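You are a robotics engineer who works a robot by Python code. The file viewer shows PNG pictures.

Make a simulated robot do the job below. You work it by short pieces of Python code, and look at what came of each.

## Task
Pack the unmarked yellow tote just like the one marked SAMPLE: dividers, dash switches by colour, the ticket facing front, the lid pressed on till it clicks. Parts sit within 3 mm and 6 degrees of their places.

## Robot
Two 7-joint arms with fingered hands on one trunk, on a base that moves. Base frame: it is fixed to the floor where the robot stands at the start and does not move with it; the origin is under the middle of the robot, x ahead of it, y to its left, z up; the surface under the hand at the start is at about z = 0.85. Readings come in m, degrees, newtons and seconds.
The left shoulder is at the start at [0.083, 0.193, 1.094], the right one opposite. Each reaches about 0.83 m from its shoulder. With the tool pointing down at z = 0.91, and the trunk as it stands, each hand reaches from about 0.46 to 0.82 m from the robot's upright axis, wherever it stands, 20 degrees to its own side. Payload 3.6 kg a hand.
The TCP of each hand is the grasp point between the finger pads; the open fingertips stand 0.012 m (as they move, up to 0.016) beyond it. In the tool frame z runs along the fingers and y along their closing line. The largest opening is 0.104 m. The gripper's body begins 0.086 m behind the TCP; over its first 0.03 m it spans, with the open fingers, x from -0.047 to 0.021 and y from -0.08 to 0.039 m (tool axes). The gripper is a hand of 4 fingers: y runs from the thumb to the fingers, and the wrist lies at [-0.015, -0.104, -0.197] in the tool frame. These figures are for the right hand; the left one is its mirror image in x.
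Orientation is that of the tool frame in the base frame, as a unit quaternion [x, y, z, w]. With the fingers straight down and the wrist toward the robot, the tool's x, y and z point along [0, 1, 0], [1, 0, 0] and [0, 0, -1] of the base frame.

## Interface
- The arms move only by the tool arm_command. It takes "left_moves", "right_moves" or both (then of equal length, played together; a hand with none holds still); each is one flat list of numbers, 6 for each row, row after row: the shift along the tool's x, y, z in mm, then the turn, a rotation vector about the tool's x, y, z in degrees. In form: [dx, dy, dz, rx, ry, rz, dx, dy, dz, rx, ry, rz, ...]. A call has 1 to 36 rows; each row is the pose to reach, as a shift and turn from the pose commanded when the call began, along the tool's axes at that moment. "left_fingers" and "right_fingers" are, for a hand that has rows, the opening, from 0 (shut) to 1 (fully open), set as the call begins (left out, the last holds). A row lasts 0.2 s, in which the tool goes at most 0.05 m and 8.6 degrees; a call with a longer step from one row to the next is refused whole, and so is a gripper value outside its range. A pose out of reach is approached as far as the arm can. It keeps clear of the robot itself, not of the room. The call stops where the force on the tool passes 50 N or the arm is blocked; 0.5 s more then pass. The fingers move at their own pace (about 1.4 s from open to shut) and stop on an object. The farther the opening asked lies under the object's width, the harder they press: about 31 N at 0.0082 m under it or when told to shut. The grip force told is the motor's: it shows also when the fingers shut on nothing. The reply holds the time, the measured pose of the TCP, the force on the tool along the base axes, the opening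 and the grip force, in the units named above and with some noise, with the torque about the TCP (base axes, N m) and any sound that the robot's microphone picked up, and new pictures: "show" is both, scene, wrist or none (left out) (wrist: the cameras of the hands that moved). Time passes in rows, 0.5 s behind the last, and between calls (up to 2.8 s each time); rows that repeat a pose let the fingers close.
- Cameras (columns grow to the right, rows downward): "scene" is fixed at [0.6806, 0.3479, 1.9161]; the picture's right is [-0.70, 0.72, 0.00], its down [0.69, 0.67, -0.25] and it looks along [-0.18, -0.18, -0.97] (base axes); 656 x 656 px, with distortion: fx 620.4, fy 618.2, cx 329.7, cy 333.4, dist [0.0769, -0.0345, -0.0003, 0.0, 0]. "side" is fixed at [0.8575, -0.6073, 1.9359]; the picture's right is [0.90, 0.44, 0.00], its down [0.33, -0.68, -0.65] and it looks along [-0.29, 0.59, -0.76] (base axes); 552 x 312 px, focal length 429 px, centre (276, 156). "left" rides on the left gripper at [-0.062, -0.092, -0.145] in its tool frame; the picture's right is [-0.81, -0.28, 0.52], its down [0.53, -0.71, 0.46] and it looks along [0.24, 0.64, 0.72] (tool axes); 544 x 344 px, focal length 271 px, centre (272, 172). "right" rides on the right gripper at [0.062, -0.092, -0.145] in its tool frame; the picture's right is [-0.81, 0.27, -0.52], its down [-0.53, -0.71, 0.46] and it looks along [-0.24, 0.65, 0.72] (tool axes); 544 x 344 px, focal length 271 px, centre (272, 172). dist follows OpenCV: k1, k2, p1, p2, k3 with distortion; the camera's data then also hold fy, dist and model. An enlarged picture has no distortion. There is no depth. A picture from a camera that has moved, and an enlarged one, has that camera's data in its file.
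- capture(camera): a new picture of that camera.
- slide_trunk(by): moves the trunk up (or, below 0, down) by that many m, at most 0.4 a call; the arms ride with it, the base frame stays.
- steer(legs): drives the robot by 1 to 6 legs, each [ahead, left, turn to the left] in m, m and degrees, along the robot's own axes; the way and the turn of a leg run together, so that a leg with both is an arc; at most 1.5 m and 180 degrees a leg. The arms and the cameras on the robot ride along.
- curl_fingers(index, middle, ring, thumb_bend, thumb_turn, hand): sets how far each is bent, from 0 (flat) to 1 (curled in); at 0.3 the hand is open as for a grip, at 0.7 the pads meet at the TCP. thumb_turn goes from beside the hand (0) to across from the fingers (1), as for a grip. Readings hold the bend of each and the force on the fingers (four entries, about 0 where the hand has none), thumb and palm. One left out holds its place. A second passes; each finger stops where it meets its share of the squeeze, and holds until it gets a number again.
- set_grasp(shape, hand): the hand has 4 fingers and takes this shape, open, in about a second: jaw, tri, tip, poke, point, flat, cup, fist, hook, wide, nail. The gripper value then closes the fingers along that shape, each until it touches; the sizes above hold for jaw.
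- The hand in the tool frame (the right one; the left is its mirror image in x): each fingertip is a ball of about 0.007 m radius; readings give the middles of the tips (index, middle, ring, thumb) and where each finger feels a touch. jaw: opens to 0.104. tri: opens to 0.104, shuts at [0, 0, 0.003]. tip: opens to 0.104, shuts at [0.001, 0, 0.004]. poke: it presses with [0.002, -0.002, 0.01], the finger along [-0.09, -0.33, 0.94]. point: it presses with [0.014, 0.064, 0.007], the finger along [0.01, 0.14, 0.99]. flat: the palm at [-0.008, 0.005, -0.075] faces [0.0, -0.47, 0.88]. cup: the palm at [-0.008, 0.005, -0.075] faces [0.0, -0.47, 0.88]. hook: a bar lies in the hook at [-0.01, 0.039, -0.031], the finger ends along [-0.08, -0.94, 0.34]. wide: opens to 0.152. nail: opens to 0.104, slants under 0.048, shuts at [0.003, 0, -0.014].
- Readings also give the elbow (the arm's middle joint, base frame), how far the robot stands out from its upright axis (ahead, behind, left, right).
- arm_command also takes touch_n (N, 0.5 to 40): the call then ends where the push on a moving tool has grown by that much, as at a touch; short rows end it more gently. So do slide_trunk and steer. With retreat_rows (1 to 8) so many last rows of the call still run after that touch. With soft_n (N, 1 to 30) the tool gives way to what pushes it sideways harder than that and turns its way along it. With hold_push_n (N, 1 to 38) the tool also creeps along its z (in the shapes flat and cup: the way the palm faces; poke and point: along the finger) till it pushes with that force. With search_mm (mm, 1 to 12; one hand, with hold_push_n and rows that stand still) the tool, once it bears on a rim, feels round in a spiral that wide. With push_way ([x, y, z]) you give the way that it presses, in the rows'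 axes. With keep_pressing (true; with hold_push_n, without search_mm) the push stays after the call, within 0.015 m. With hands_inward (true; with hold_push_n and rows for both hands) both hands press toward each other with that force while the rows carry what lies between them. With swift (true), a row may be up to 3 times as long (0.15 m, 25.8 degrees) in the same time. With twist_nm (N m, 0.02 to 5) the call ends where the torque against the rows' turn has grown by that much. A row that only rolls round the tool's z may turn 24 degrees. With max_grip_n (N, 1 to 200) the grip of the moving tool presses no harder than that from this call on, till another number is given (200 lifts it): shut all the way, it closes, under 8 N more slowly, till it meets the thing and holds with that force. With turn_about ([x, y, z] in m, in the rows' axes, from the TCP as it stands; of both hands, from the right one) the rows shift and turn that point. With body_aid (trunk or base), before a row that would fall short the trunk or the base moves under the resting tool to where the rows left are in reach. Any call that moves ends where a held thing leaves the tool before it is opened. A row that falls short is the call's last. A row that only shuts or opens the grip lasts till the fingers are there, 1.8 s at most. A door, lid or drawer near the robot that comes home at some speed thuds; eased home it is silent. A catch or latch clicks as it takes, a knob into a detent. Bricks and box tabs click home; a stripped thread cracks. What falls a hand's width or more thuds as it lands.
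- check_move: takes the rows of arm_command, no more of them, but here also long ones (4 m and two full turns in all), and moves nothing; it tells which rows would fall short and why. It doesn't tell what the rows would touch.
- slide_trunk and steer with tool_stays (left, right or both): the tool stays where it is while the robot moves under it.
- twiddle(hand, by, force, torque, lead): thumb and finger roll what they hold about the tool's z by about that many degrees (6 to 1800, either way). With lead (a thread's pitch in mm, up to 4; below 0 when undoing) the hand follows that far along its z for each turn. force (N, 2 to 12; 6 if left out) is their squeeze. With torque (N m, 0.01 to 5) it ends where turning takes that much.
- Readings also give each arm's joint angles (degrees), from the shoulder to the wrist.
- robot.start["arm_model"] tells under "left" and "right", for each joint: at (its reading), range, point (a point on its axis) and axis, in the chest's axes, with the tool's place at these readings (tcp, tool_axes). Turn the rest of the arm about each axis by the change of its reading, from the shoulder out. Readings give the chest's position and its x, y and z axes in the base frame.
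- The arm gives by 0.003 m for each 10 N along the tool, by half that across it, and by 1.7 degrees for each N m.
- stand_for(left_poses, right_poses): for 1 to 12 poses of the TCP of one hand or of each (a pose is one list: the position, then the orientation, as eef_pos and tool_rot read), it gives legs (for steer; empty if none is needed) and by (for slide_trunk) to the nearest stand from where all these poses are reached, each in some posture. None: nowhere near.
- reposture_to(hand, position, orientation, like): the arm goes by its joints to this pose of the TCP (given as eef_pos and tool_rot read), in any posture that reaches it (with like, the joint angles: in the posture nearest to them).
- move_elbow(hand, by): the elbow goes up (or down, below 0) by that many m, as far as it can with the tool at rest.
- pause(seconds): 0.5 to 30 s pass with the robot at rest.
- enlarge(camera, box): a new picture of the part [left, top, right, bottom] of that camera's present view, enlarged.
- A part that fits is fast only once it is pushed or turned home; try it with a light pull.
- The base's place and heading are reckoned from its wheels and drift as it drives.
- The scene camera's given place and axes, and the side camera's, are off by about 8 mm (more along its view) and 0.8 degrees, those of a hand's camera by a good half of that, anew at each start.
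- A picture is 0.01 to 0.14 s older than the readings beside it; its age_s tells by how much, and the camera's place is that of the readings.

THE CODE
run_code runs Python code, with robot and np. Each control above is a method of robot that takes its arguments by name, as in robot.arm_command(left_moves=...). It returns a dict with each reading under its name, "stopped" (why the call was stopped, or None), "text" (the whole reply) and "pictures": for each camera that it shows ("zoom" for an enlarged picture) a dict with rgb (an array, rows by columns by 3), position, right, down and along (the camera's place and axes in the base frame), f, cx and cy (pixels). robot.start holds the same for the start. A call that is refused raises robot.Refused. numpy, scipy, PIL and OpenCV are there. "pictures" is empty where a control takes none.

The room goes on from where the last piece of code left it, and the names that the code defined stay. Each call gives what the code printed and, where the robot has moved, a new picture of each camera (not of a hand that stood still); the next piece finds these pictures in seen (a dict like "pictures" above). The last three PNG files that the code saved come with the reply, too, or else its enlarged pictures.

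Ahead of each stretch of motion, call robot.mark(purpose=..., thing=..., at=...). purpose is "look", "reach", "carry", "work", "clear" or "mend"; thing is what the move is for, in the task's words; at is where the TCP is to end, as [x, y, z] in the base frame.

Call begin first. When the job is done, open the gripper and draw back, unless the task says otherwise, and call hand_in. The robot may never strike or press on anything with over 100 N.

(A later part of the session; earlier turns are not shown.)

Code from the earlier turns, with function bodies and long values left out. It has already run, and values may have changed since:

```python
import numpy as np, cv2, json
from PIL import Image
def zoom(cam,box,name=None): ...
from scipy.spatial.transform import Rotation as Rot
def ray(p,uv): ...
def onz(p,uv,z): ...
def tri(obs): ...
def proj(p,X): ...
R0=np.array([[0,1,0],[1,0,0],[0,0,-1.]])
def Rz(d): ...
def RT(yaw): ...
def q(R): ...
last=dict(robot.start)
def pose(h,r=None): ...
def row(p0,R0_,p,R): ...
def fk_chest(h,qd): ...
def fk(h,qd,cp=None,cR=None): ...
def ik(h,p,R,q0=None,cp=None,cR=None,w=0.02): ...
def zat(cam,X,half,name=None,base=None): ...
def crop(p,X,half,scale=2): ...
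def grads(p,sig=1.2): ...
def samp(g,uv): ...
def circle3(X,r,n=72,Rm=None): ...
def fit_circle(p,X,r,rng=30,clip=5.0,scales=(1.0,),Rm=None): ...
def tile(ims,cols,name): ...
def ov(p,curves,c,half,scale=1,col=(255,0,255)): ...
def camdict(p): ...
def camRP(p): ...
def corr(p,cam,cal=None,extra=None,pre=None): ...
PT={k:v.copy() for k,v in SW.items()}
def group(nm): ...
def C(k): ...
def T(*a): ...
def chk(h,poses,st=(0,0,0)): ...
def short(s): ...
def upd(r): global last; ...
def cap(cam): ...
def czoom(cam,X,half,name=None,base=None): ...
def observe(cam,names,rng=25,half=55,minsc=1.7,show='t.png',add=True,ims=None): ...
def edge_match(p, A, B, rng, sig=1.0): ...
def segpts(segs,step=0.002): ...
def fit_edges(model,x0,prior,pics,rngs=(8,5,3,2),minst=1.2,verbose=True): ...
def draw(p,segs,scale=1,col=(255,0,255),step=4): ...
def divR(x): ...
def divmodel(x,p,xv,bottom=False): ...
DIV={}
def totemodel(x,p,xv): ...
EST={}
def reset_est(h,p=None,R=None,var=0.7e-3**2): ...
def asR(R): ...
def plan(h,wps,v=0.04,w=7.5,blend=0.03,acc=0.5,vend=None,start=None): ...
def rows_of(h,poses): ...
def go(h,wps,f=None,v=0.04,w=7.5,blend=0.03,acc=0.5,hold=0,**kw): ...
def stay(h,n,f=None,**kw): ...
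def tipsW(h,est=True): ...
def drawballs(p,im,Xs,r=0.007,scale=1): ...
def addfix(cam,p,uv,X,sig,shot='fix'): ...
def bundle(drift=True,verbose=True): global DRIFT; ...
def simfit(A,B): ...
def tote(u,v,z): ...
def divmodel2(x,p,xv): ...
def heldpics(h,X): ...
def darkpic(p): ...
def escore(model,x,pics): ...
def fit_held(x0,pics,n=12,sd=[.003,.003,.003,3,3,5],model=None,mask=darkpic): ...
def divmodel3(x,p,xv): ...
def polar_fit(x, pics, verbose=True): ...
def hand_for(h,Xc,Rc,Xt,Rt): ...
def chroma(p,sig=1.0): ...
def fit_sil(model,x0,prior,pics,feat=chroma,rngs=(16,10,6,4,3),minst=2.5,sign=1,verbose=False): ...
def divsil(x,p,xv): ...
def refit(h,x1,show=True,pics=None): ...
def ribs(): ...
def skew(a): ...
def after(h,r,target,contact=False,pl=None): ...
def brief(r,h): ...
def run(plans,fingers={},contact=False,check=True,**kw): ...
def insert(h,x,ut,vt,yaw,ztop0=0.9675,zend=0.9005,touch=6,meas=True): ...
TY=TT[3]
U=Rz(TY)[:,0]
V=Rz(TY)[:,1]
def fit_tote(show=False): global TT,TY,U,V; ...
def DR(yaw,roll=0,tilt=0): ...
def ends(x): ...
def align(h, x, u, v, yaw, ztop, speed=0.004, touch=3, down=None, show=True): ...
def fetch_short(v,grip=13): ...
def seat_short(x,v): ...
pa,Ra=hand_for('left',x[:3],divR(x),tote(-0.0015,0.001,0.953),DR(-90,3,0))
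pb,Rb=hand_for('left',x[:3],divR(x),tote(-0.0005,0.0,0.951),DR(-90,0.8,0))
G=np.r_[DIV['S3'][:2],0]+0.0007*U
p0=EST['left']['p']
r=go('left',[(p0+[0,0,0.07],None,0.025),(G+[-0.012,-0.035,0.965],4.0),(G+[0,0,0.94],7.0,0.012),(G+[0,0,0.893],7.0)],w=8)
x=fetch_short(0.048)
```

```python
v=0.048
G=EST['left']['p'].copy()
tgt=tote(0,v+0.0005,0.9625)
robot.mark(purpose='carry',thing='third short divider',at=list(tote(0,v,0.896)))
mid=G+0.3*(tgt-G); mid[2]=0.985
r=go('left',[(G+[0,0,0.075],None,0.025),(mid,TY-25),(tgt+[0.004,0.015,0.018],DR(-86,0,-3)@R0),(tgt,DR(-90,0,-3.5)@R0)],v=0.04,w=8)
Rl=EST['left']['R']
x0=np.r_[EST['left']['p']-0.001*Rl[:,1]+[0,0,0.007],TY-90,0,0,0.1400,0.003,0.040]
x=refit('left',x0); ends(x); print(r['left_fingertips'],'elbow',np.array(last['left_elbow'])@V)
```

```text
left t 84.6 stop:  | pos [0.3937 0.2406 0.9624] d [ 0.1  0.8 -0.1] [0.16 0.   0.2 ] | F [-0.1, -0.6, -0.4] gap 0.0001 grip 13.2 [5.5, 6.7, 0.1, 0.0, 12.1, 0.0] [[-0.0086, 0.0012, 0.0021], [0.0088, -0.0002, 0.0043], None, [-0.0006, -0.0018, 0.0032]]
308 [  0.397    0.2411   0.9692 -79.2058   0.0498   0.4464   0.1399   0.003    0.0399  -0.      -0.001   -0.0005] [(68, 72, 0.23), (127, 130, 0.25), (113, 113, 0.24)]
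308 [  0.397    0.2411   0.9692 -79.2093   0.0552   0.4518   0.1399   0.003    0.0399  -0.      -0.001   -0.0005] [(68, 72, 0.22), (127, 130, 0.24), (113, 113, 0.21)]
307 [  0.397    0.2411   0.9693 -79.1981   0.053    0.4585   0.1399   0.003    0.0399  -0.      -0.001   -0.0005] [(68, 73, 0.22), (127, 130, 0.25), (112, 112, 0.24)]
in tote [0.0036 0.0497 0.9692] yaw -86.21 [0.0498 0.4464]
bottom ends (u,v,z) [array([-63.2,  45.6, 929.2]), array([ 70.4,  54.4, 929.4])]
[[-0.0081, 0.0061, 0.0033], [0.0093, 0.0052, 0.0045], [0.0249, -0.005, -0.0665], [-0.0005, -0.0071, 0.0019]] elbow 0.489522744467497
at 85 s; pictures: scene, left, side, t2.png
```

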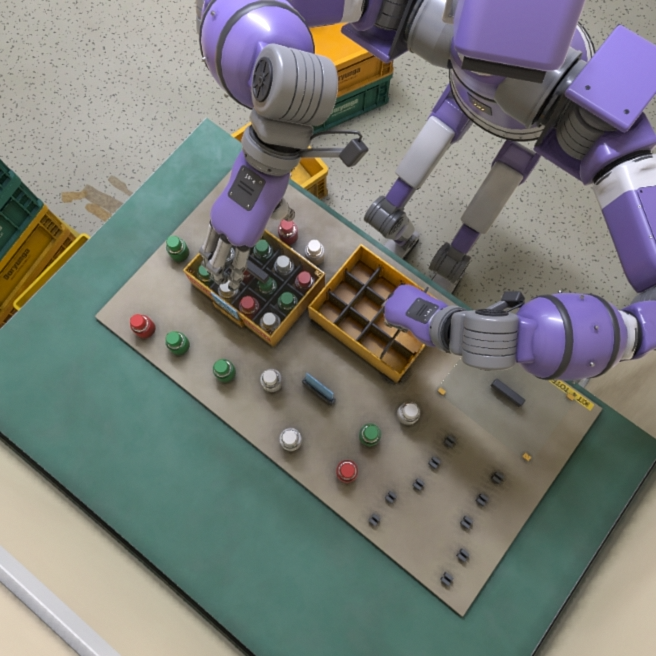

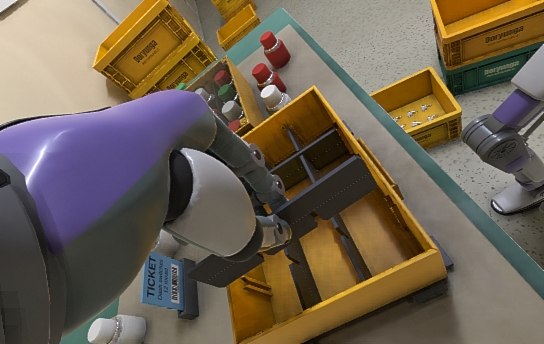

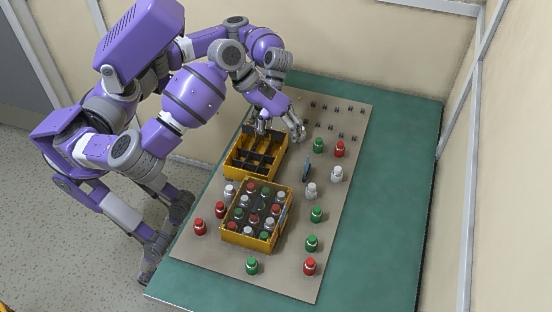

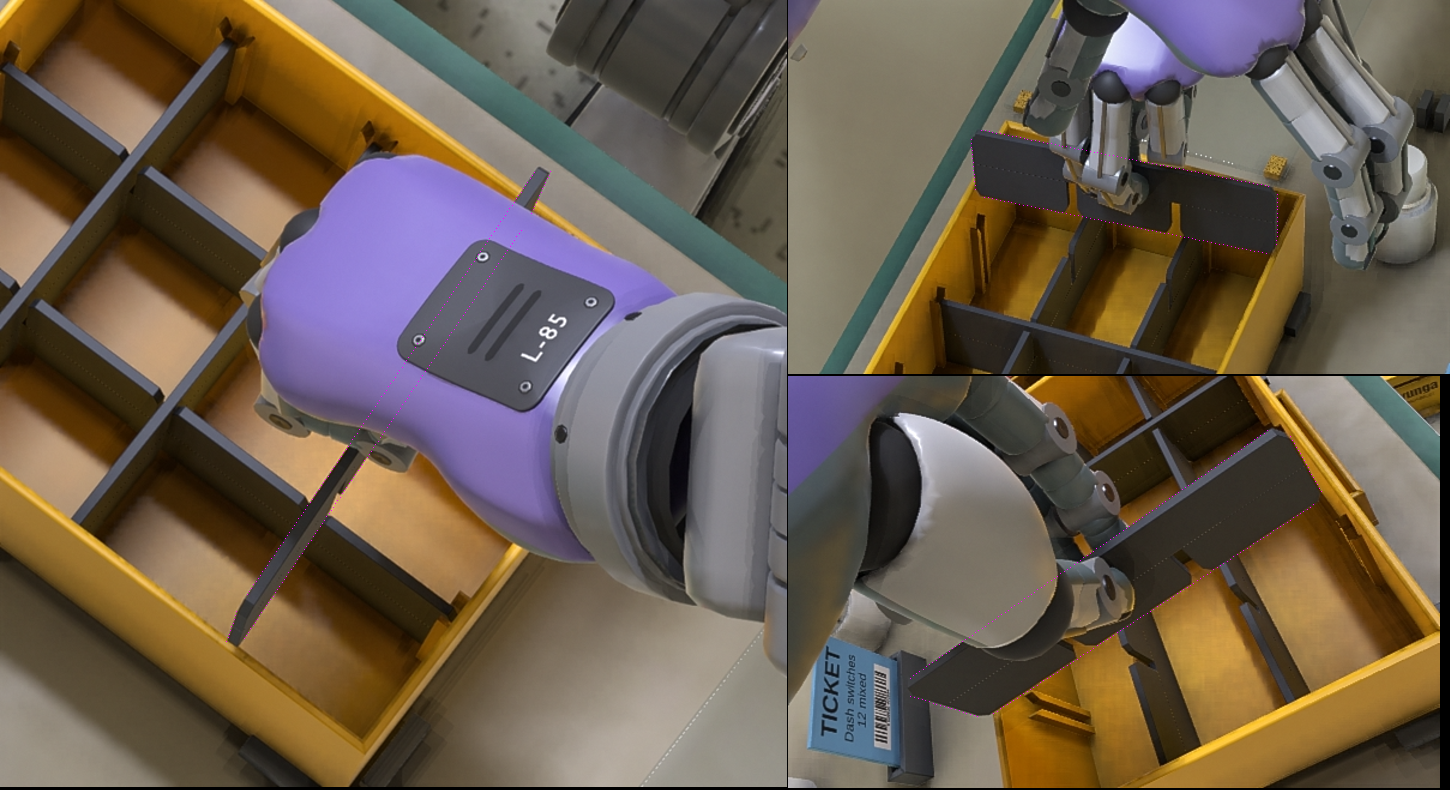

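```python
x,r=align('left',x,-0.0002,0.048,-90,0.9665,down=0.9665,show=False)
x,ok=seat_short(x,0.048)
```

```text
left t 85.4 stop:  | pos [0.3912 0.2387 0.9605] d [0.9 0.7 0.6] [ 0.04 -0.03 -0.02] | F [0.1, 0.1, 0.4] gap 0.0001 grip 12.8 [5.5, 6.7, 0.1, 0.0, 12.1, 0.1] [[-0.009, 0.0013, 0.0028], [0.0073, 0.0005, 0.0043], None, [-0.0001, -0.002, 0.0028]]
315 [  0.3944   0.2397   0.9664 -83.1511   0.2199  -0.1098   0.1398   0.003    0.0399   0.0001  -0.0013   0.0002] [(75, 77, 0.25), (119, 123, 0.01), (121, 121, 0.0)]
315 [  0.3944   0.2397   0.9664 -83.1507   0.2135  -0.1181   0.1398   0.003    0.0399   0.0001  -0.0012   0.0002] [(75, 77, 0.24), (119, 123, 0.01), (121, 121, 0.0)]
315 [  0.3944   0.2397   0.9664 -83.1524   0.2149  -0.1091   0.1398   0.003    0.0399   0.0001  -0.0012   0.0002] [(75, 77, 0.25), (119, 123, 0.0), (121, 121, 0.0)]
in tote [0.0008 0.0486 0.9664] yaw -90.16 [ 0.2199 -0.1098]
bottom ends (u,v,z) [array([-66. ,  48.7, 926.2]), array([ 67.8,  48.3, 926.8])]
left t 86.9 stop:  | pos [0.389  0.2381 0.944 ] d [-0.5  0.6  0. ] [ 0.18 -0.33 -0.06] | F [0.8, 0.1, 0.6] gap 0.0001 grip 12.4 [5.4, 6.9, 0.0, 0.1, 12.3, 0.0] [[-0.0091, 0.0004, 0.0021], [0.0077, 0.0001, 0.0037], None, [-0.0003, -0.0023, 0.0028]]
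303 [  0.3927   0.2389   0.9506 -83.2961   0.3755  -0.1675   0.1398   0.0029   0.0399  -0.0002  -0.0012   0.0006] [(71, 77, 0.24), (119, 125, -0.01), (113, 115, 0.0)]
303 [  0.3927   0.2389   0.9506 -83.2995   0.3723  -0.1724   0.1398   0.0029   0.0399  -0.0002  -0.0012   0.0006] [(72, 77, 0.22), (118, 124, -0.01), (113, 115, 0.02)]
303 [  0.3927   0.2389   0.9506 -83.3005   0.374   -0.1661   0.1398   0.0029   0.0399  -0.0002  -0.0012   0.0006] [(72, 77, 0.22), (118, 124, -0.02), (113, 115, 0.0)]
in tote [-0.001   0.048   0.9506] yaw -90.3 [ 0.3755 -0.1675]
bottom ends (u,v,z) [array([-67.6,  48.2, 910.2]), array([ 66.2,  47.5, 911.1])]
left t 90.3 stop: stopped in row 13 (left hand): the force on the tool changed by as muc | pos [0.3915 0.238  0.896 ] d [1.1 0.4 0. ] [-0.08  0.09  0.07] | F [0.4, -0.4, 1.2] gap 0.0001 grip 12.8 [4.2, 8.9, 0.0, 0.1, 13.1, 0.1] [[-0.0094, 0.0009, 0.0028], [0.0056, 0.0001, 0.0029], None, [0.0001, -0.0031, 0.0034]]
240 [  0.3965   0.24     0.9028 -82.9856  -0.1775  -1.1502   0.1397   0.003    0.0399   0.0006  -0.0018   0.0004] [(54, 57, -0.04), (86, 86, -0.03), (100, 109, -0.0)]
240 [  0.3965   0.24     0.9028 -82.983   -0.1739  -1.1465   0.1397   0.003    0.0399   0.0006  -0.0018   0.0004] [(54, 57, -0.03), (86, 86, -0.04), (100, 109, -0.02)]
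239 [  0.3964   0.24     0.9028 -82.9894  -0.1838  -1.148    0.1397   0.003    0.0399   0.0007  -0.0018   0.0004] [(54, 57, -0.02), (85, 85, -0.03), (100, 109, 0.01)]
in tote [0.0029 0.0487 0.9028] yaw -89.99 [-0.1775 -1.1502]
bottom ends (u,v,z) [array([-64.1,  47.8, 863.1]), array([ 69.6,  47.9, 862.7])]
at 90 s; pictures: scene, left, side, t2.png
```

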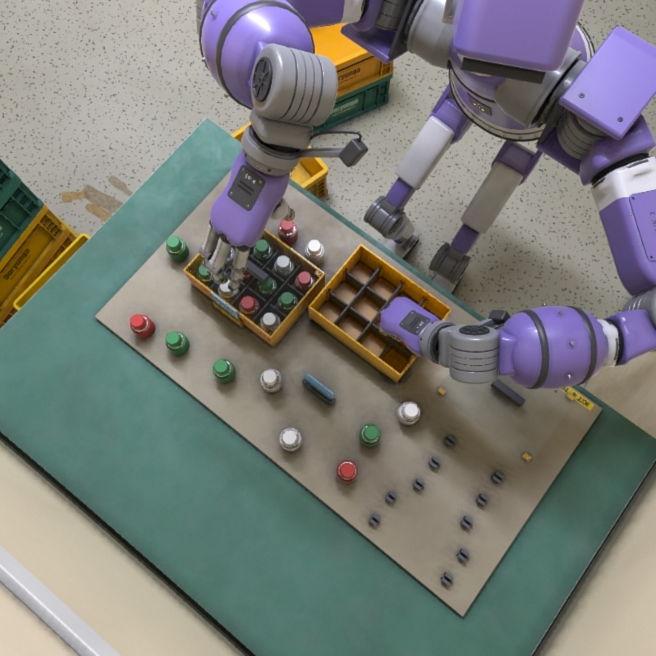

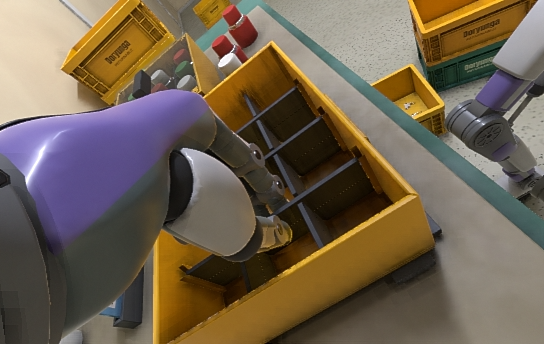

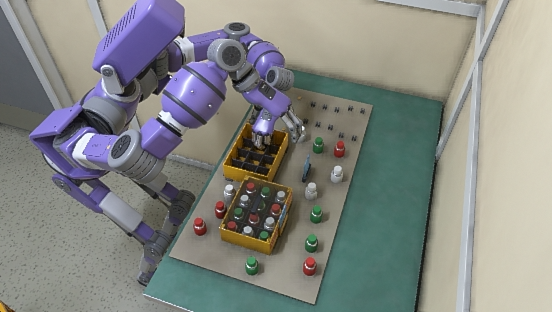

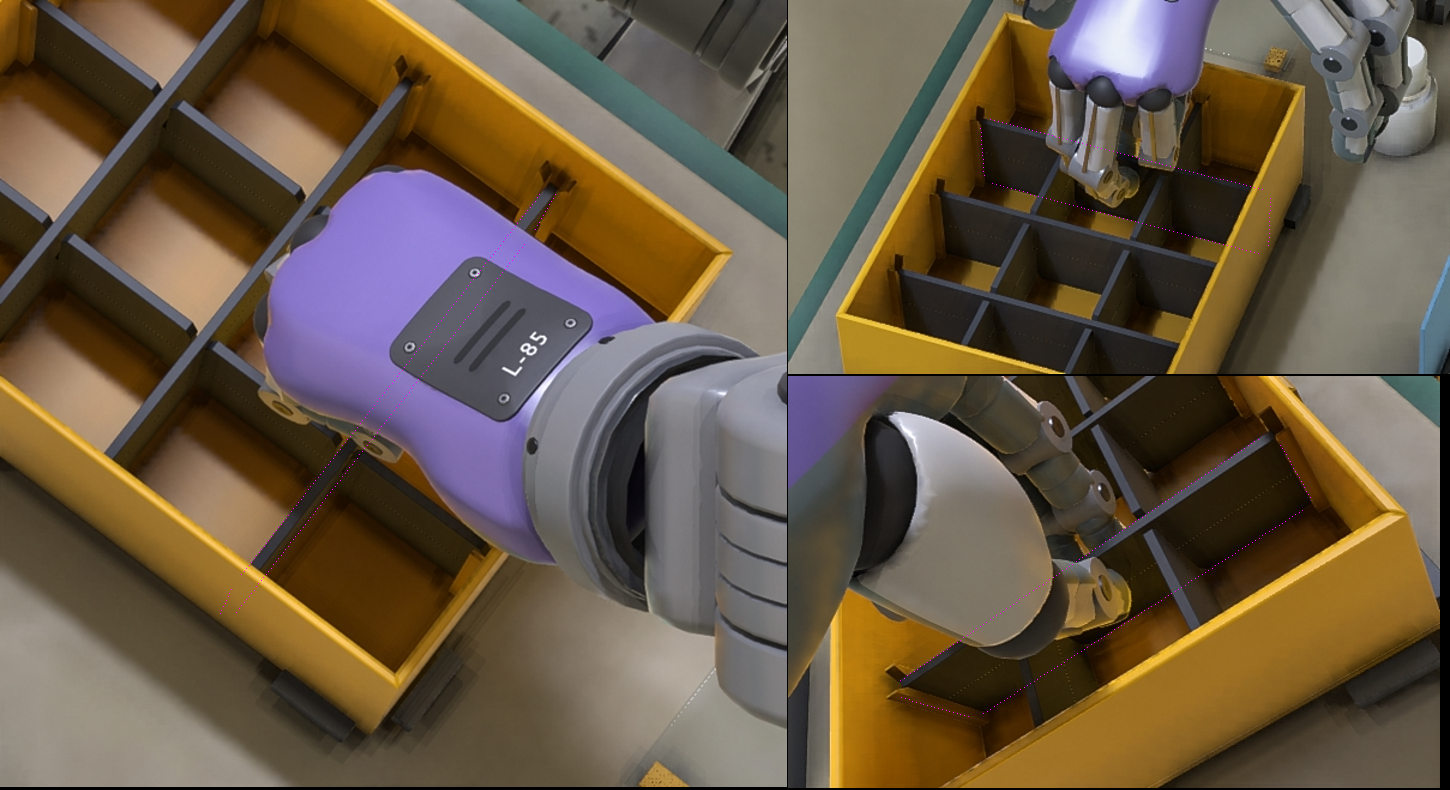

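```python
robot.mark(purpose='clear',thing='third short divider',at=list(EST['left']['p']+[0.01,0.015,0.085]))
r=stay('left',1,f=0.12,contact=True)
p0=EST['left']['p']
r=go('left',[(p0+[0,0,0.055],None,0.02),(p0+[0.012,0.018,0.088],TY-85)])
robot.mark(purpose='reach',thing='white dash switch',at=list(PT['w4']))
r=upd(robot.set_grasp(shape='tip',hand='left')); print(r['left_fingertips'],r['left_bend'],r['left_finger_gap'])
r=upd(robot.set_grasp(shape='tip',hand='right')); print(r['right_fingertips'],r['right_bend'],r['right_finger_gap'])
for h in EST: after(h,r,(EST[h]['p'],EST[h]['R'])); brief(r,h)
# switch profile
ims=[]
for cam,nm,half in [('side','w2',22),('side','g3',22),('scene','g1',22)]:
    p=czoom(cam,PT[nm]-[0,0,0.025],half)[1]; X=PT[nm]
    im=np.array(Image.fromarray(p['rgb']).resize((p['rgb'].shape[1]*2,p['rgb'].shape[0]*2),Image.BICUBIC)) if cam=='side' else p['rgb'].copy(); s=2 if cam=='side' else 1
    for dz,rr in [(0,.0105),(.014,.0115),(.018,.018),(.054,.018)]:
        for u,v in proj(p,circle3(X-[0,0,dz],rr,60))*s: cv2.circle(im,(int(u),int(v)),1,(255,0,255),-1)
    ims.append(Image.fromarray(im).crop((250,0,850,624)) if cam=='side' else Image.fromarray(im))
tile(ims,3,'t.png')
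```

```text
left t 91.7 stop:  | pos [0.3904 0.2384 0.8955] d [-0.   0.8 -0.5] [-0.08  0.09  0.07] | F [0.08, -0.09, 0.86] gap 0.0127 grip 0.1 [0.0, 0.0, 0.0, 0.0, 0.0, 0.0] 
left t 93.1 stop:  | pos [0.403  0.2559 0.9816] d [ 0.4  0.2 -0.8] [ 0.   -0.    0.05] | F [-0.5, 0.3, 1.3] gap 0.0125 grip 0.0 [0.0, 0.0, 0.0, 0.1, 0.0, 0.0] 
[[-0.0013, 0.055, 0.003], [0.0086, -0.0045, -0.0438], [0.0252, -0.007, -0.0562], [-0.0003, -0.0583, 0.002]] [0.32, 0.91, 0.95, 0.34, 1.0] 0.095
[[-0.0008, 0.056, 0.0018], [-0.0091, -0.0036, -0.0421], [-0.0246, -0.008, -0.0511], [-0.0002, -0.0585, 0.0021]] [0.31, 0.9, 0.92, 0.33, 0.97] 0.1019
left t 95.1 stop:  | pos [0.4031 0.2559 0.9814] d [ 0.3  0.1 -0.6] [-0.09 -0.12 -0.07] | F [0.9, -0.9, -0.1] gap 0.0975 grip 0.0 [0.0, 0.0, 0.1, 0.0, 0.1, 0.0] 
right t 95.1 stop:  | pos [0.5247 0.0677 1.1876] d [-0.2  0.1  0. ] [ 0.    0.   -0.03] | F [-0.1, -0.2, -0.3] gap 0.1019 grip 0.0 [0.0, 0.0, 0.0, 0.0, 0.0, 0.1]
at 96 s; pictures: scene, left, side, t.png
```

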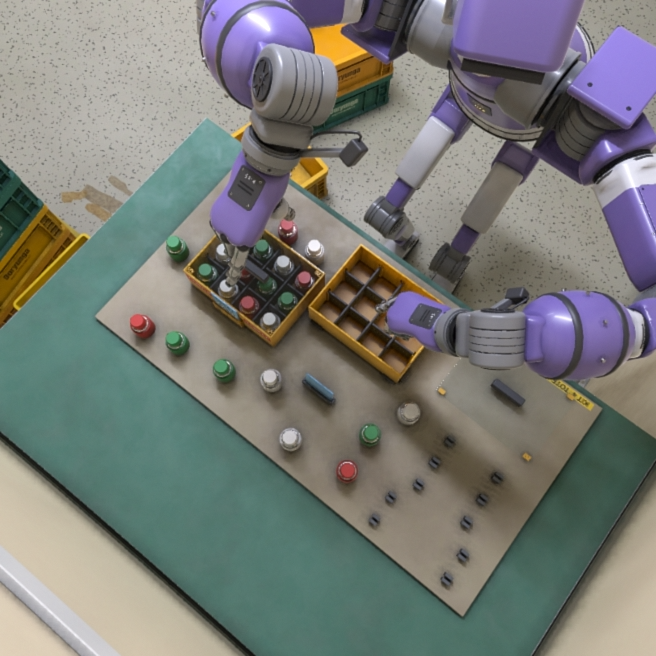

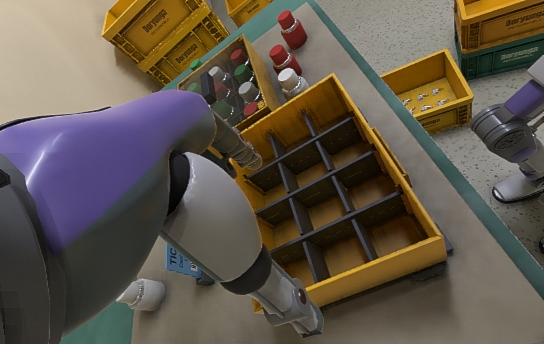

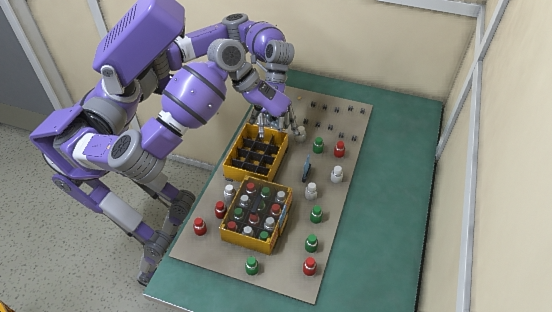

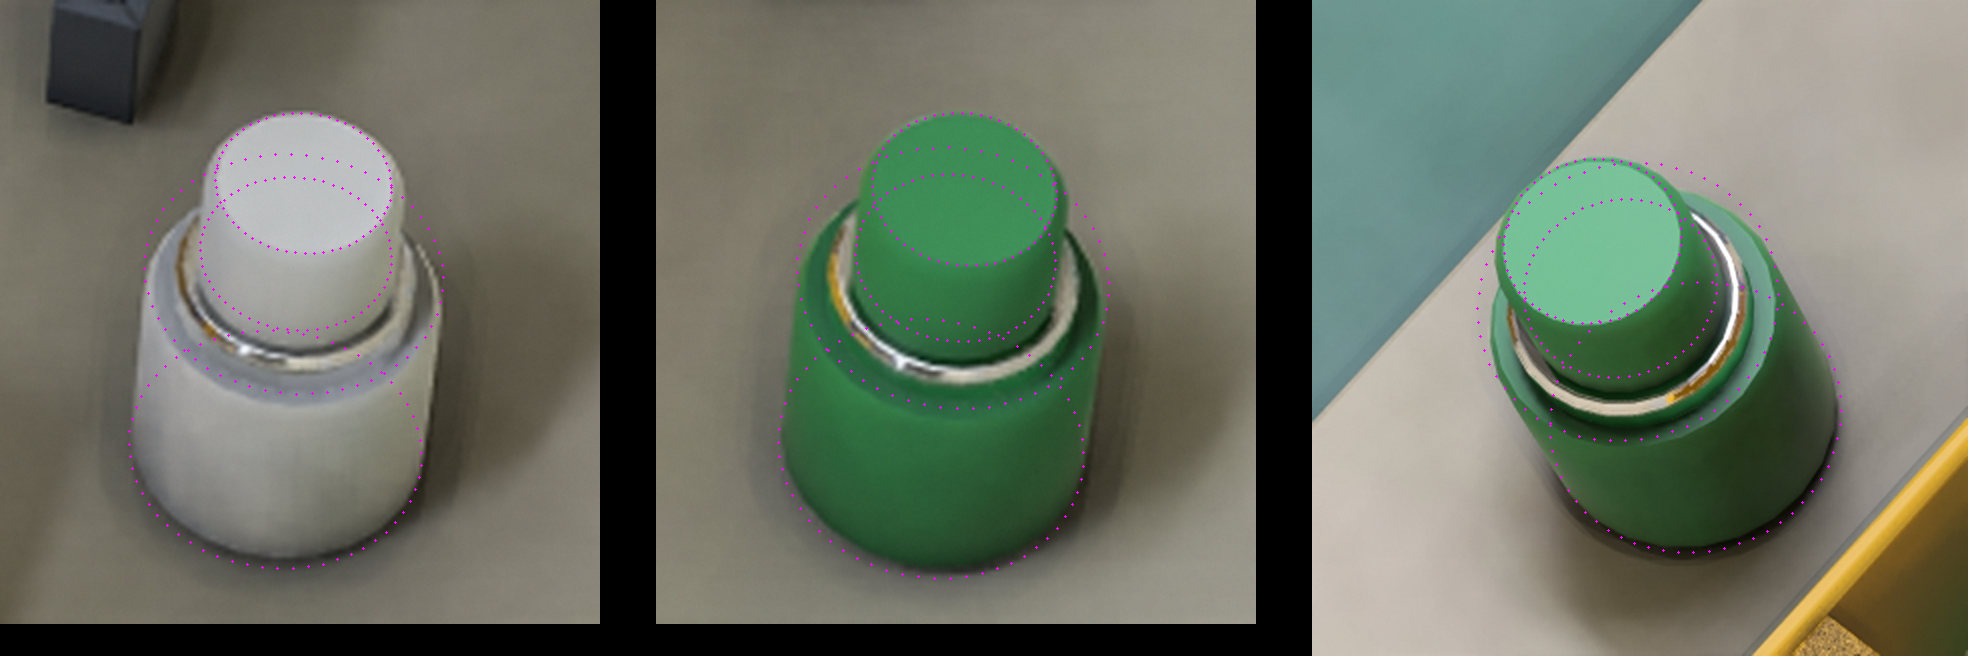

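```python
def RL(yaw,lean=0,pitch=0):
    # yaw relative to the tote; lean>0: the top of the hand leans toward tool +x; 
    return RT(TY+yaw)@Rot.from_euler('y',-lean,degrees=True).as_matrix()@Rot.from_euler('x',pitch,degrees=True).as_matrix()
print(RL(0,20)@np.array([0,0,-1.]), RL(0,0)[:,0])
robot.mark(purpose='reach',thing='white dash switch',at=list(PT['w4']-[0,0,0.002]))
pl=plan('left',[(np.r_[PT['w4'][:2],0.975],RL(-75),0.03),(np.r_[PT['w4'][:2],0.938],RL(-75))],v=0.03)
pr=plan('right',[(np.r_[PT['g1'][:2]+[-0.005,0.01],1.02],RL(10))])
print(len(pl),len(pr))
r=run({'left':pl,'right':pr},{'left':0.325,'right':0.325})
print(r['left_fingertips'],r['right_fingertips'],np.array(r['left_elbow'])@V)
```

```text
[-0.0417  0.3395  0.9397] [-0.122   0.9925  0.    ]
7 9
left t 98.4 stop:  | pos [0.4859 0.3507 0.9396] d [-0.2  2.2  1. ] [ 0.12 -0.17 -0.33] | F [0.8, -0.9, -0.5] gap 0.034 grip 0.1 [0.1, 0.0, 0.0, 0.0, 0.1, 0.1] 
right t 98.4 stop:  | pos [ 0.5608 -0.1427  1.0202] d [-0.2 -0.1  0. ] [-0.03 -0.08  0.08] | F [0.6, -0.4, 0.5] gap 0.0326 grip 0.1 [0.1, 0.1, 0.0, 0.1, 0.0, 0.0] 
[[0.0006, 0.0233, 0.0041], [0.0092, -0.0036, -0.0466], [0.0249, -0.0069, -0.0551], [-0.0001, -0.0252, 0.0034]] [[0.0, 0.0247, 0.0036], [-0.0083, -0.0048, -0.0471], [-0.0248, -0.0073, -0.0548], [0.0011, -0.0242, 0.0025]] 0.47582031394212027
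at 98 s; pictures: scene, right, left, side
```

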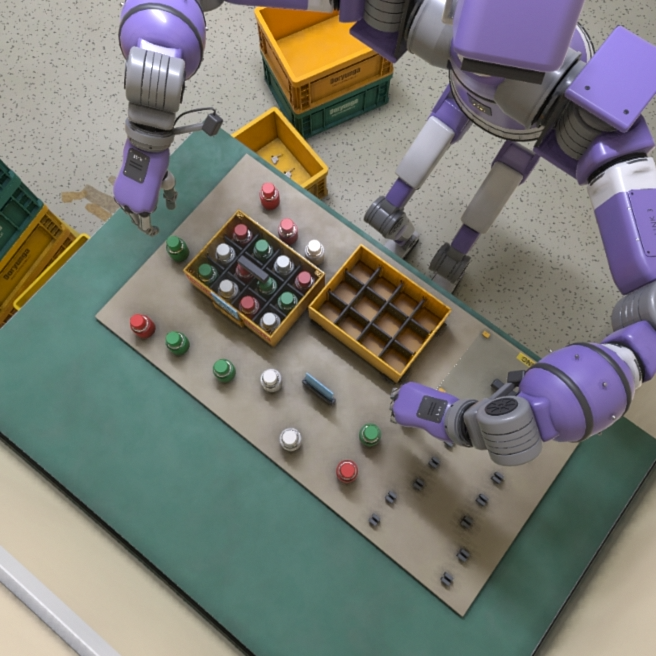

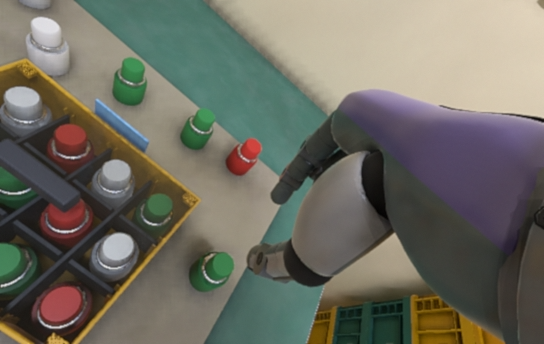

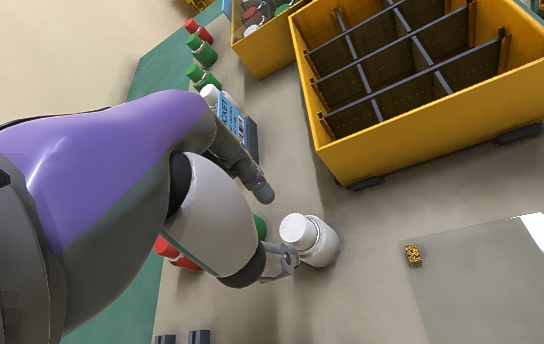

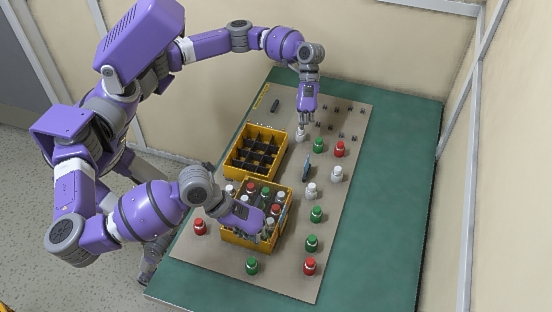

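```python
ims=[]
observe('right',['g1','r3','g2','g3','w2','Sg20','Sw10','Sr00','Sw21','Sr22','Sw23'],rng=22,half=60,ims=ims)
observe('left',['w4','g2','r3'],rng=25,half=60,ims=ims)
ZT={}
out=[]
for cam,h,half in [('right','right',75),('left','left',75),('scene','right',40),('side','left',24)]:
    X=EST[h]['p']+[0,0,0.005 if cam==h else 0.02]
    p,pc=czoom(cam,X,half); ZT[cam]=p
    tw=tipsW(h,cam!=h)[[0,3]]; print(cam,proj(pc,tw))
    s=1 if cam=='scene' else 1.6
    im=Image.fromarray(p['rgb']).resize((int(p['rgb'].shape[1]*s),int(p['rgb'].shape[0]*s)),Image.BICUBIC)
    out.append(drawballs(pc,im,tw,scale=s))
tile(out,2,'t2.png')
```

```text
right7 g1 off mm [-1.  -0.3] r 10.6 sc 2.07
right7 r3 off mm [-1.2  0.1] r 10.6 sc 2.24
right7 g2 off mm [-1.3  0.2] r 10.49 sc 1.6
right7 g3 off mm [-1.4  0.3] r 10.49 sc 1.96
right7 w2 off mm [-1.6  0.3] r 10.49 sc 2.42
right7 Sg20 off mm [-1.2  0.3] r 10.49 sc 1.88
right7 Sw10 off mm [-1.3  0.1] r 10.49 sc 2.91
right7 Sr00 off mm [-1.6  0.1] r 10.49 sc 2.69
right7 Sw21 off mm [-1.3  0. ] r 10.49 sc 2.72
right7 Sr22 off mm [-1.4  0.2] r 10.49 sc 2.07
right7 Sw23 off mm [-1.4  0.2] r 10.49 sc 2.9
left8 w4 off mm [ 0.2 -1.1] r 10.6 sc 2.54
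left8 g2 off mm [-0.6 -2.1] r 10.18 sc 2.15
left8 r3 off mm [-0.5 -2.4] r 10.28 sc 2.63
right [[280.8794  81.3841]
 [204.0827 308.3377]]
left [[257.0021  99.9632]
 [337.9459 324.0032]]
scene [[287.9508 484.385 ]
 [425.2089 281.9275]]
side [[270.3753 270.5455]
 [273.5635 150.6885]]
at 98 s; pictures: t.png, t2.png
```

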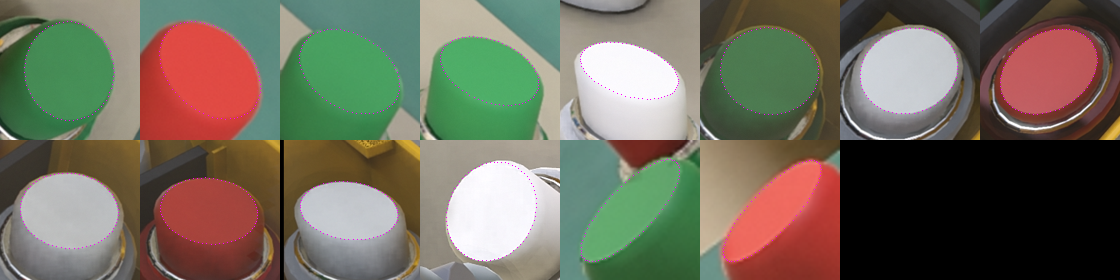

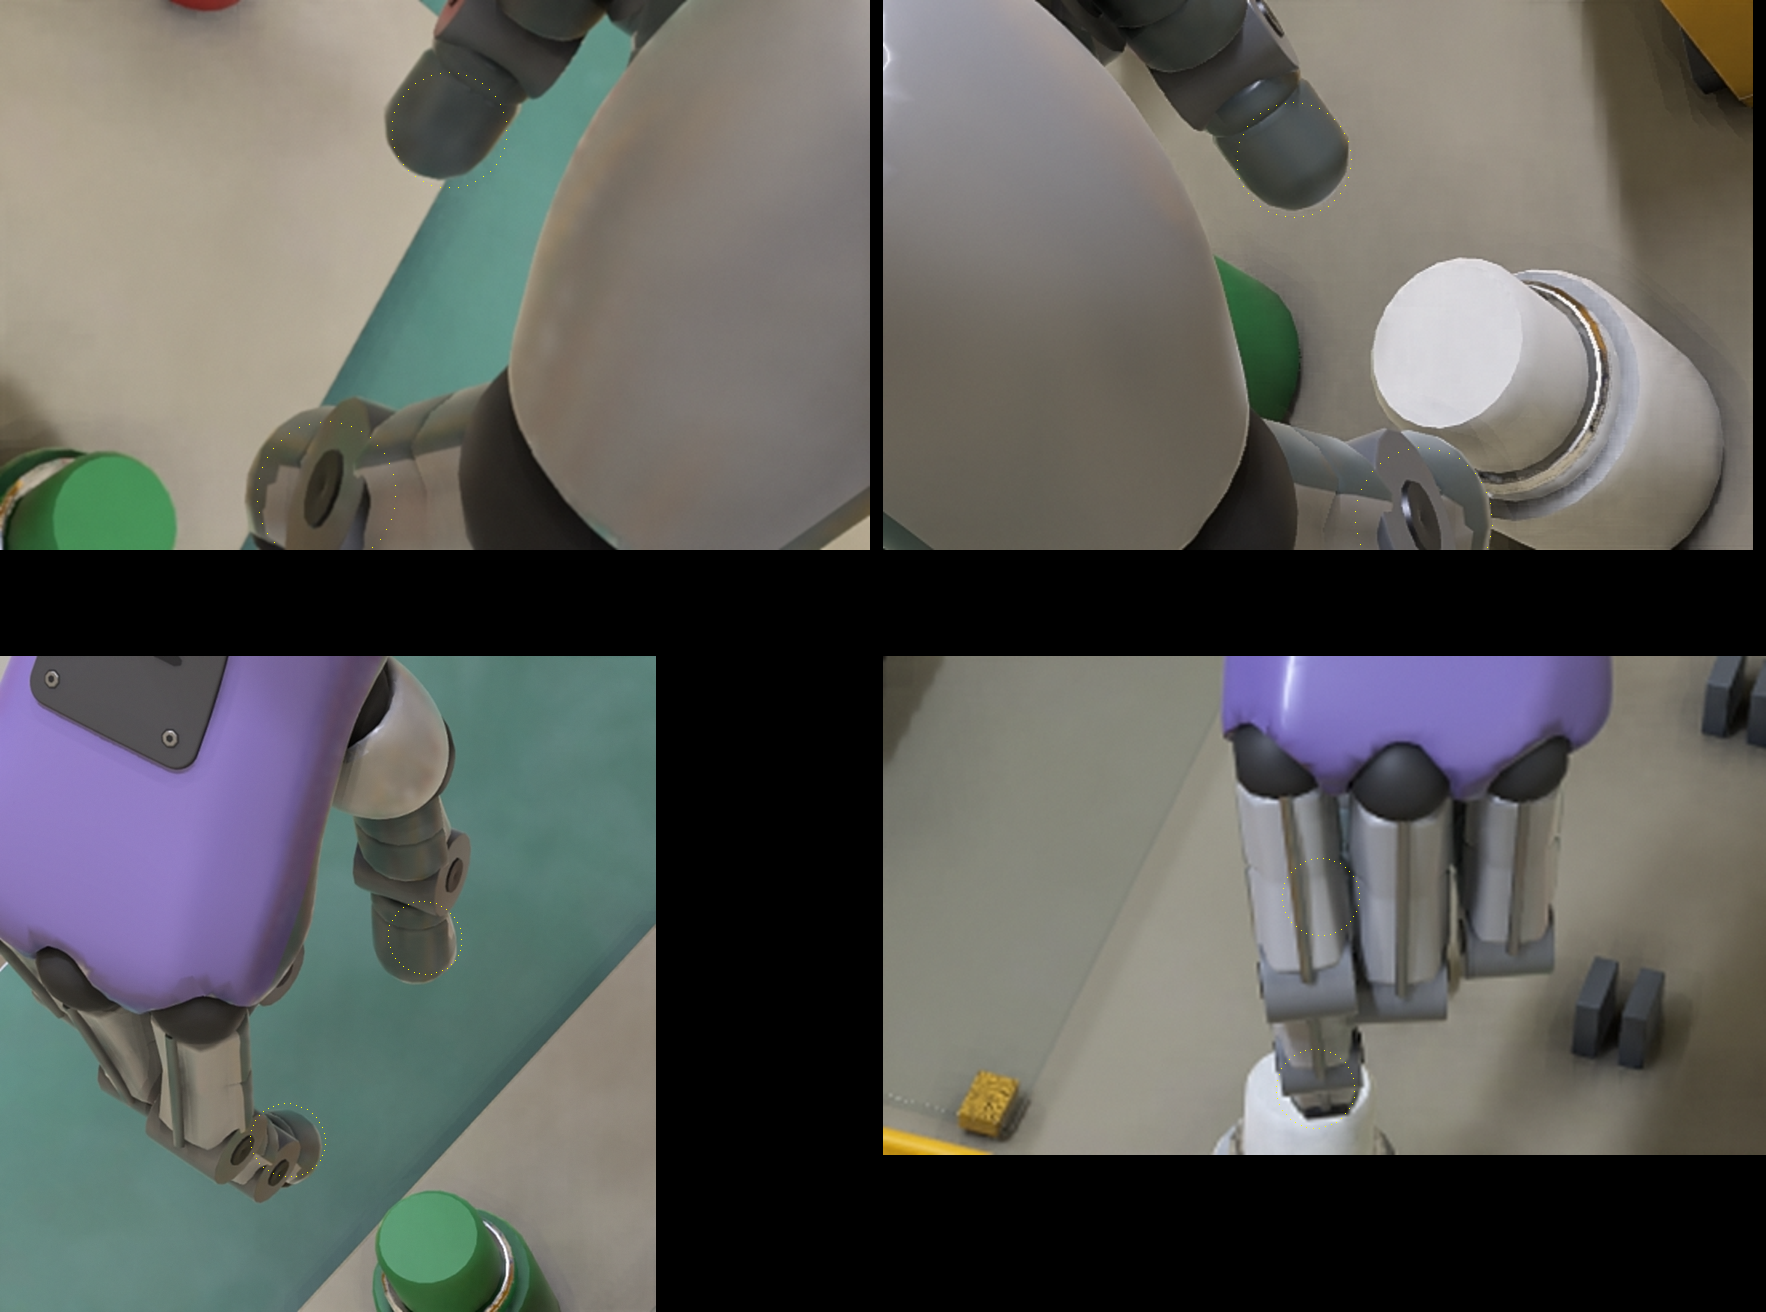

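```python
twr=tipsW('right',False);twe=tipsW('right');twl=tipsW('left',False)
addfix('right',ZT['right'],(276.3,76.3),twr[0],0.0007)
addfix('left',ZT['left'],(255,95),twl[0],0.0007)
addfix('scene',ZT['scene'],(415,286),twe[3],0.001)
addfix('scene',ZT['scene'],(283,492),twe[0],0.001)
bundle(); fit_tote()
for n in ['r1','r2','r3','r4','g1','g2','g3','g4','w1','w2','w3','w4','Sr00']: print(n,PT[n],end='; ')
p,R=EST['right']['p'],EST['right']['R']
cS=corr(ZT['scene'],'scene');cR=corr(ZT['right'],'right')
X,e=tri([(cR,(323/1.6,487/1.6)),(cS,(455,217))]); print('\nthumb IP pin',R.T@(X-p),e)
X,e=tri([(cR,(450/1.6,8/1.6)),(cS,(279,516))]); print('index DIP pin',R.T@(X-p),e)
czoom('right',p+0.03*R[:,1]+[0,0,0.02],60,'a.png')
print(last['right_fingertips'])
```

```text
cost 67.8 n 109 rms mm 0.29
scene [ -1.7   2.3 -15.1] [ 0.32  0.07 -0.98]
side [ 0.4 -2.   7.3] [ 0.45 -0.   -0.06]
left [-3.6  1.7  3.3] [-0.22  0.67  0.34]
right [-0.9  0.5  4.7] [0.02 0.05 0.34]
drift [-0.0006  0.001  -0.0002] point sd mm [0.5 0.5 0.7]
worst [('fix', 'scene', 'tip', 1.33), ('fix', 'scene', 'tip', 1.09), ('fix', 'side', 'tip', 1.05), ('fix', 'side', 'tip', 0.86), ('fix', 'left', 'tip', 0.82), ('scene0', 'scene', 'r4', 0.8), ('fix', 'side', 'tip', 0.59)]
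  left0 [-0.1  0.3  0.1] [-0.02  0.01 -0.02]
  left1 [-0.5 -0.2  0.4] [ 0.02 -0.05  0.02]
  left4 [ 0.3  0.4 -0.6] [-0.02  0.03  0.01]
  left5 [ 0.4 -0.1  0.2] [ 0.03  0.05 -0.01]
  left6 [ 0.1 -0.8 -0.3] [ 0.04 -0.    0.02]
  left8 [-0.1  0.4  0.2] [-0.05  0.03  0.01]
  right0 [-0.3  0.5  0.9] [-0.06  0.   -0.01]
  right2 [-0.3 -0.5 -0.6] [ 0.06 -0.03  0.02]
  right7 [ 0.2 -0.1 -0.2] [0.01 0.02 0.02]
tote moved (u,v) mm [-0.8  0.2 -0.1] yaw -0.05 score 419 [0.3987 0.1915 0.9249 6.9566]
r1 [ 0.3746 -0.1109  0.9128]; r2 [ 0.3996 -0.0361  0.9128]; r3 [ 0.7041 -0.086   0.9129]; r4 [0.6282 0.3415 0.9128]; g1 [ 0.5651 -0.1524  0.9129]; g2 [ 0.6816 -0.0207  0.9129]; g3 [0.6574 0.0726 0.9128]; g4 [0.5586 0.327  0.9128]; w1 [0.394  0.0275 0.9128]; w2 [0.6117 0.1428 0.9128]; w3 [0.6582 0.2386 0.9129]; w4 [0.4858 0.3477 0.9129]; Sr00 [ 0.4662 -0.0834  0.9169]; 
thumb IP pin [ 0.0087 -0.0336 -0.017 ] [np.float64(0.3), np.float64(0.3)]
index DIP pin [ 0.0074  0.0324 -0.0061] [np.float64(0.6), np.float64(0.6)]
[[0.0, 0.0247, 0.0036], [-0.0083, -0.0048, -0.0471], [-0.0248, -0.0073, -0.0548], [0.0011, -0.0242, 0.0025]]
at 98 s; pictures: a.png
```

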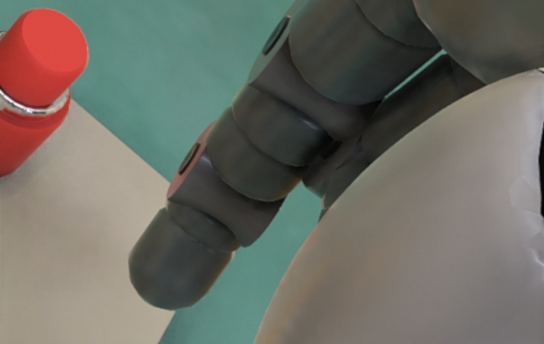

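```python
pa=czoom('right',p+0.03*R[:,1]+[0,0,0.02],60)[1]
X,e=tri([(pa,(277,36)),(cS,(241,494))]); print('index PIP pin',R.T@(X-p),e)
X,e=tri([(pa,(189,160)),(cS,(279,516))]); print('index DIP pin',R.T@(X-p),e)
def finger_cloud(gap):
    # mm, tool frame, index at +y ; spheres (x,y,z,r)
    d=(gap-33)/2
    tip=np.array([0,24+d,3.5]); dip=np.array([0,32.2+d*.84,-6.0]); pip=np.array([0,39.5+d*.55,-25.]); mcp=np.array([0,30,-62.])
    tt=np.array([0,-24-d,2.8]); ip=np.array([0,-33.6-d*.75,-17.]); tm=np.array([0,-42-d*.45,-45.])
    S=[]
    for a,b,r in [(tip,dip,6.9),(dip,pip,6.8),(pip,mcp,7.5),(tt,ip,7.2),(ip,tm,7.5)]:
        for t in np.linspace(0,1,8): S.append([*(a+(b-a)*t),r])
    for c,r,hw in [(dip,5.3,7.4),(pip,6,8),(ip,6.8,8)]:
        for a in np.linspace(0,2*np.pi,16,endpoint=False):
            for s in(-1,1): S.append([s*hw,c[1]+r*np.cos(a),c[2]+r*np.sin(a),0])
    return np.array(S)
def clearance(yaw,lean,depth,drop,gap,walls,off=(0,0)):
    S=finger_cloud(gap); Rm=Rz(-TY)@RL(yaw,lean)
    W=(S[:,:3]-[0,0,3.2])@Rm.T+[off[0],off[1],-8-depth+drop]   # z relative to the rim
    best=99;who=0
    for n in walls:
        a=22.5-W[:,:2]@np.array(n); dist=np.where(W[:,2]<0,a,np.where(a>0,np.hypot(a,W[:,2]),W[:,2]))-S[:,3]
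        best=min(best,dist.min())
    return best
print('edge cell near row, yaw:',[(y,round(clearance(y,0,5,0,29,[(-1,0)]),1)) for y in(50,60,65,70,75,80,90)])
print('edge cell far row, yaw:',[(y,round(clearance(y,0,5,0,29,[(1,0)]),1)) for y in(50,60,65,70,75,80,90)])
print('far-left corner; lean toward -x')
for drop in (0,3,6,9,12,15):
    s=''
    for lean in(0,15,25,35,45,55):
        b=max((clearance(y,-lean,4.5,drop,27.5,[(1,0),(0,1)]),y) for y in range(-62,-34,2)); b0=clearance(b[1],-lean,4.5,drop,23,[(1,0),(0,1)])
        s+=' | %d: %.1f/%.1f y%d'%(lean,b0,b[0],b[1])
    print('drop',drop,s)
```

```text
index PIP pin [ 0.0116  0.0391 -0.034 ] [np.float64(0.2), np.float64(0.2)]
index DIP pin [ 0.0084  0.0332 -0.0092] [np.float64(0.2), np.float64(0.2)]
edge cell near row, yaw: [(50, np.float64(-3.2)), (60, np.float64(0.4)), (65, np.float64(1.1)), (70, np.float64(3.2)), (75, np.float64(5.7)), (80, np.float64(8.6)), (90, np.float64(14.5))]
edge cell far row, yaw: [(50, np.float64(-6.2)), (60, np.float64(-1.8)), (65, np.float64(0.7)), (70, np.float64(3.3)), (75, np.float64(6.1)), (80, np.float64(9.0)), (90, np.float64(14.5))]
far-left corner; lean toward -x
drop 0  | 0: -4.6/-5.8 y-50 | 15: -2.7/-3.9 y-50 | 25: -1.5/-2.7 y-50 | 35: -0.2/-1.4 y-50 | 45: 0.9/-0.8 y-50 | 55: 1.4/-0.3 y-48
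drop 3  | 0: -3.8/-5.0 y-52 | 15: -2.3/-3.7 y-52 | 25: -1.3/-2.5 y-50 | 35: -0.2/-1.4 y-50 | 45: 0.9/-0.8 y-50 | 55: 1.4/-0.3 y-48
drop 6  | 0: -2.9/-4.0 y-52 | 15: -1.4/-2.6 y-50 | 25: 0.0/-1.2 y-48 | 35: 0.9/-0.4 y-48 | 45: 1.4/-0.3 y-48 | 55: 1.6/0.2 y-46
drop 9  | 0: -0.7/-2.0 y-48 | 15: 0.3/-1.2 y-48 | 25: 0.8/-0.7 y-48 | 35: 1.3/-0.3 y-48 | 45: 1.3/-0.1 y-46 | 55: 1.7/0.2 y-46
drop 12  | 0: 0.5/-0.8 y-46 | 15: 1.1/-0.2 y-46 | 25: 1.4/0.1 y-46 | 35: 1.7/0.2 y-46 | 45: 1.8/0.2 y-46 | 55: 1.9/0.2 y-46
drop 15  | 0: 2.1/0.6 y-46 | 15: 2.2/0.6 y-46 | 25: 2.2/0.7 y-46 | 35: 2.2/0.7 y-46 | 45: 2.2/0.7 y-46 | 55: 2.3/0.7 y-46
at 98 s; pictures: 1052_zoom.png
```

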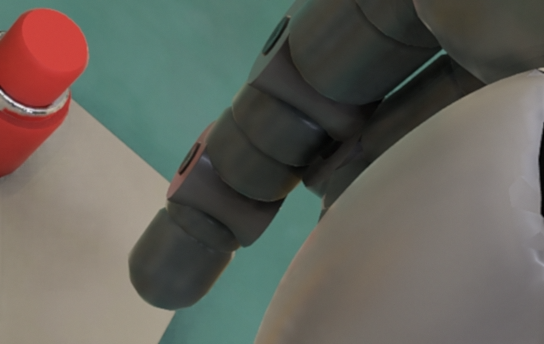

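```python
def finger_cloud(gap,sx=1):
    d=(gap-33)/2
    tip=np.array([0,24+d,3.5]); dip=np.array([0.8*sx,32.5+d*.82,-9.0]); pip=np.array([3.4*sx,38.6+d*.5,-33.5]); mcp=np.array([8*sx,28,-68.])
    tt=np.array([0,-24-d,2.8]); ip=np.array([0,-33.4-d*.75,-17.]); tm=np.array([0,-42-d*.45,-45.])
    S=[]
    for a,b,r in [(tip,dip,6.9),(dip,pip,6.8),(pip,mcp,7.5),(tt,ip,7.2),(ip,tm,7.5)]:
        for t in np.linspace(0,1,8): S.append([*(a+(b-a)*t),r])
    for c,r,hw in [(dip,5.3,7.4),(pip,6,8),(ip,6.8,8)]:
        for a in np.linspace(0,2*np.pi,16,endpoint=False):
            for s in(-1,1): S.append([c[0]+s*hw,c[1]+r*np.cos(a),c[2]+r*np.sin(a),0])
    return np.array(S)
for drop in (0,3,6,9,12):
    s=''
    for lean in(0,15,25,35,45):
        b=max((clearance(y,-lean,4.5,drop,27.5,[(1,0),(0,1)]),y) for y in range(-62,-34,2)); b0=clearance(b[1],-lean,4.5,drop,23,[(1,0),(0,1)])
        s+=' | %d: %.1f/%.1f y%d'%(lean,b0,b[0],b[1])
    print('drop',drop,s)
def grasp_pose(nm,Rm,depth=0.005):
    # put the middle between the two tips (tool z +3.3 mm) on the cap's axis, depth below its top
    return PT[nm]-[0,0,depth]-Rm@np.array([0,-0.0003,0.0033]),Rm
pg,Rg=grasp_pose('w4',RL(-75))
r=go('left',[(pg+[0,0,0.016],Rg,0.004),(pg,Rg)],v=0.02)
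print(r['left_fingertips'])
r=stay('left',1,f=0,max_grip_n=6,contact=True)
print(r['left_fingertips'])
```

```text
drop 0  | 0: -4.7/-6.0 y-52 | 15: -3.0/-4.1 y-50 | 25: -1.1/-2.5 y-50 | 35: 0.3/-1.1 y-50 | 45: 1.1/-0.3 y-48
drop 3  | 0: -3.8/-4.9 y-52 | 15: -1.7/-3.0 y-50 | 25: 0.1/-1.4 y-48 | 35: 1.2/-0.3 y-48 | 45: 1.7/0.2 y-46
drop 6  | 0: -1.7/-3.0 y-48 | 15: -0.3/-1.8 y-48 | 25: 0.5/-1.0 y-48 | 35: 1.2/-0.3 y-48 | 45: 1.8/0.2 y-46
drop 9  | 0: -0.7/-1.8 y-46 | 15: 0.4/-1.0 y-46 | 25: 1.0/-0.4 y-46 | 35: 1.5/0.1 y-46 | 45: 1.8/0.2 y-46
drop 12  | 0: 0.8/-0.5 y-46 | 15: 1.4/0.0 y-46 | 25: 1.7/0.1 y-46 | 35: 1.8/0.2 y-46 | 45: 1.8/0.2 y-46
left t 99.3 stop:  | pos [0.4843 0.3482 0.9112] d [-1.3  0.6 -0. ] [ 0.24 -0.17 -0.38] | F [0.2, 0.1, 0.5] gap 0.0349 grip 0.0 [0.0, 0.0, 0.1, 0.0, 0.1, 0.0] 
[[-0.0006, 0.0238, 0.0037], [0.0092, -0.0036, -0.0466], [0.0249, -0.0069, -0.0551], [-0.0001, -0.0252, 0.0034]]
left t 100.8 stop:  | pos [0.4844 0.3483 0.9113] d [-1.2  0.7  0.1] [ 0.13 -0.2  -0.26] | F [0.0, 0.07, -0.03] gap 0.0218 grip 6.1 [4.8, 0.1, 0.0, 0.0, 4.9, 0.0] [[-0.0001, 0.0118, 0.004], None, None, [-0.0003, -0.0125, 0.0017]]
[[-0.0006, 0.0164, 0.0038], [0.0078, -0.0047, -0.0517], [0.0251, -0.0067, -0.0597], [0.0005, -0.0183, 0.0022]]
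at 101 s; pictures: scene, left, side
```

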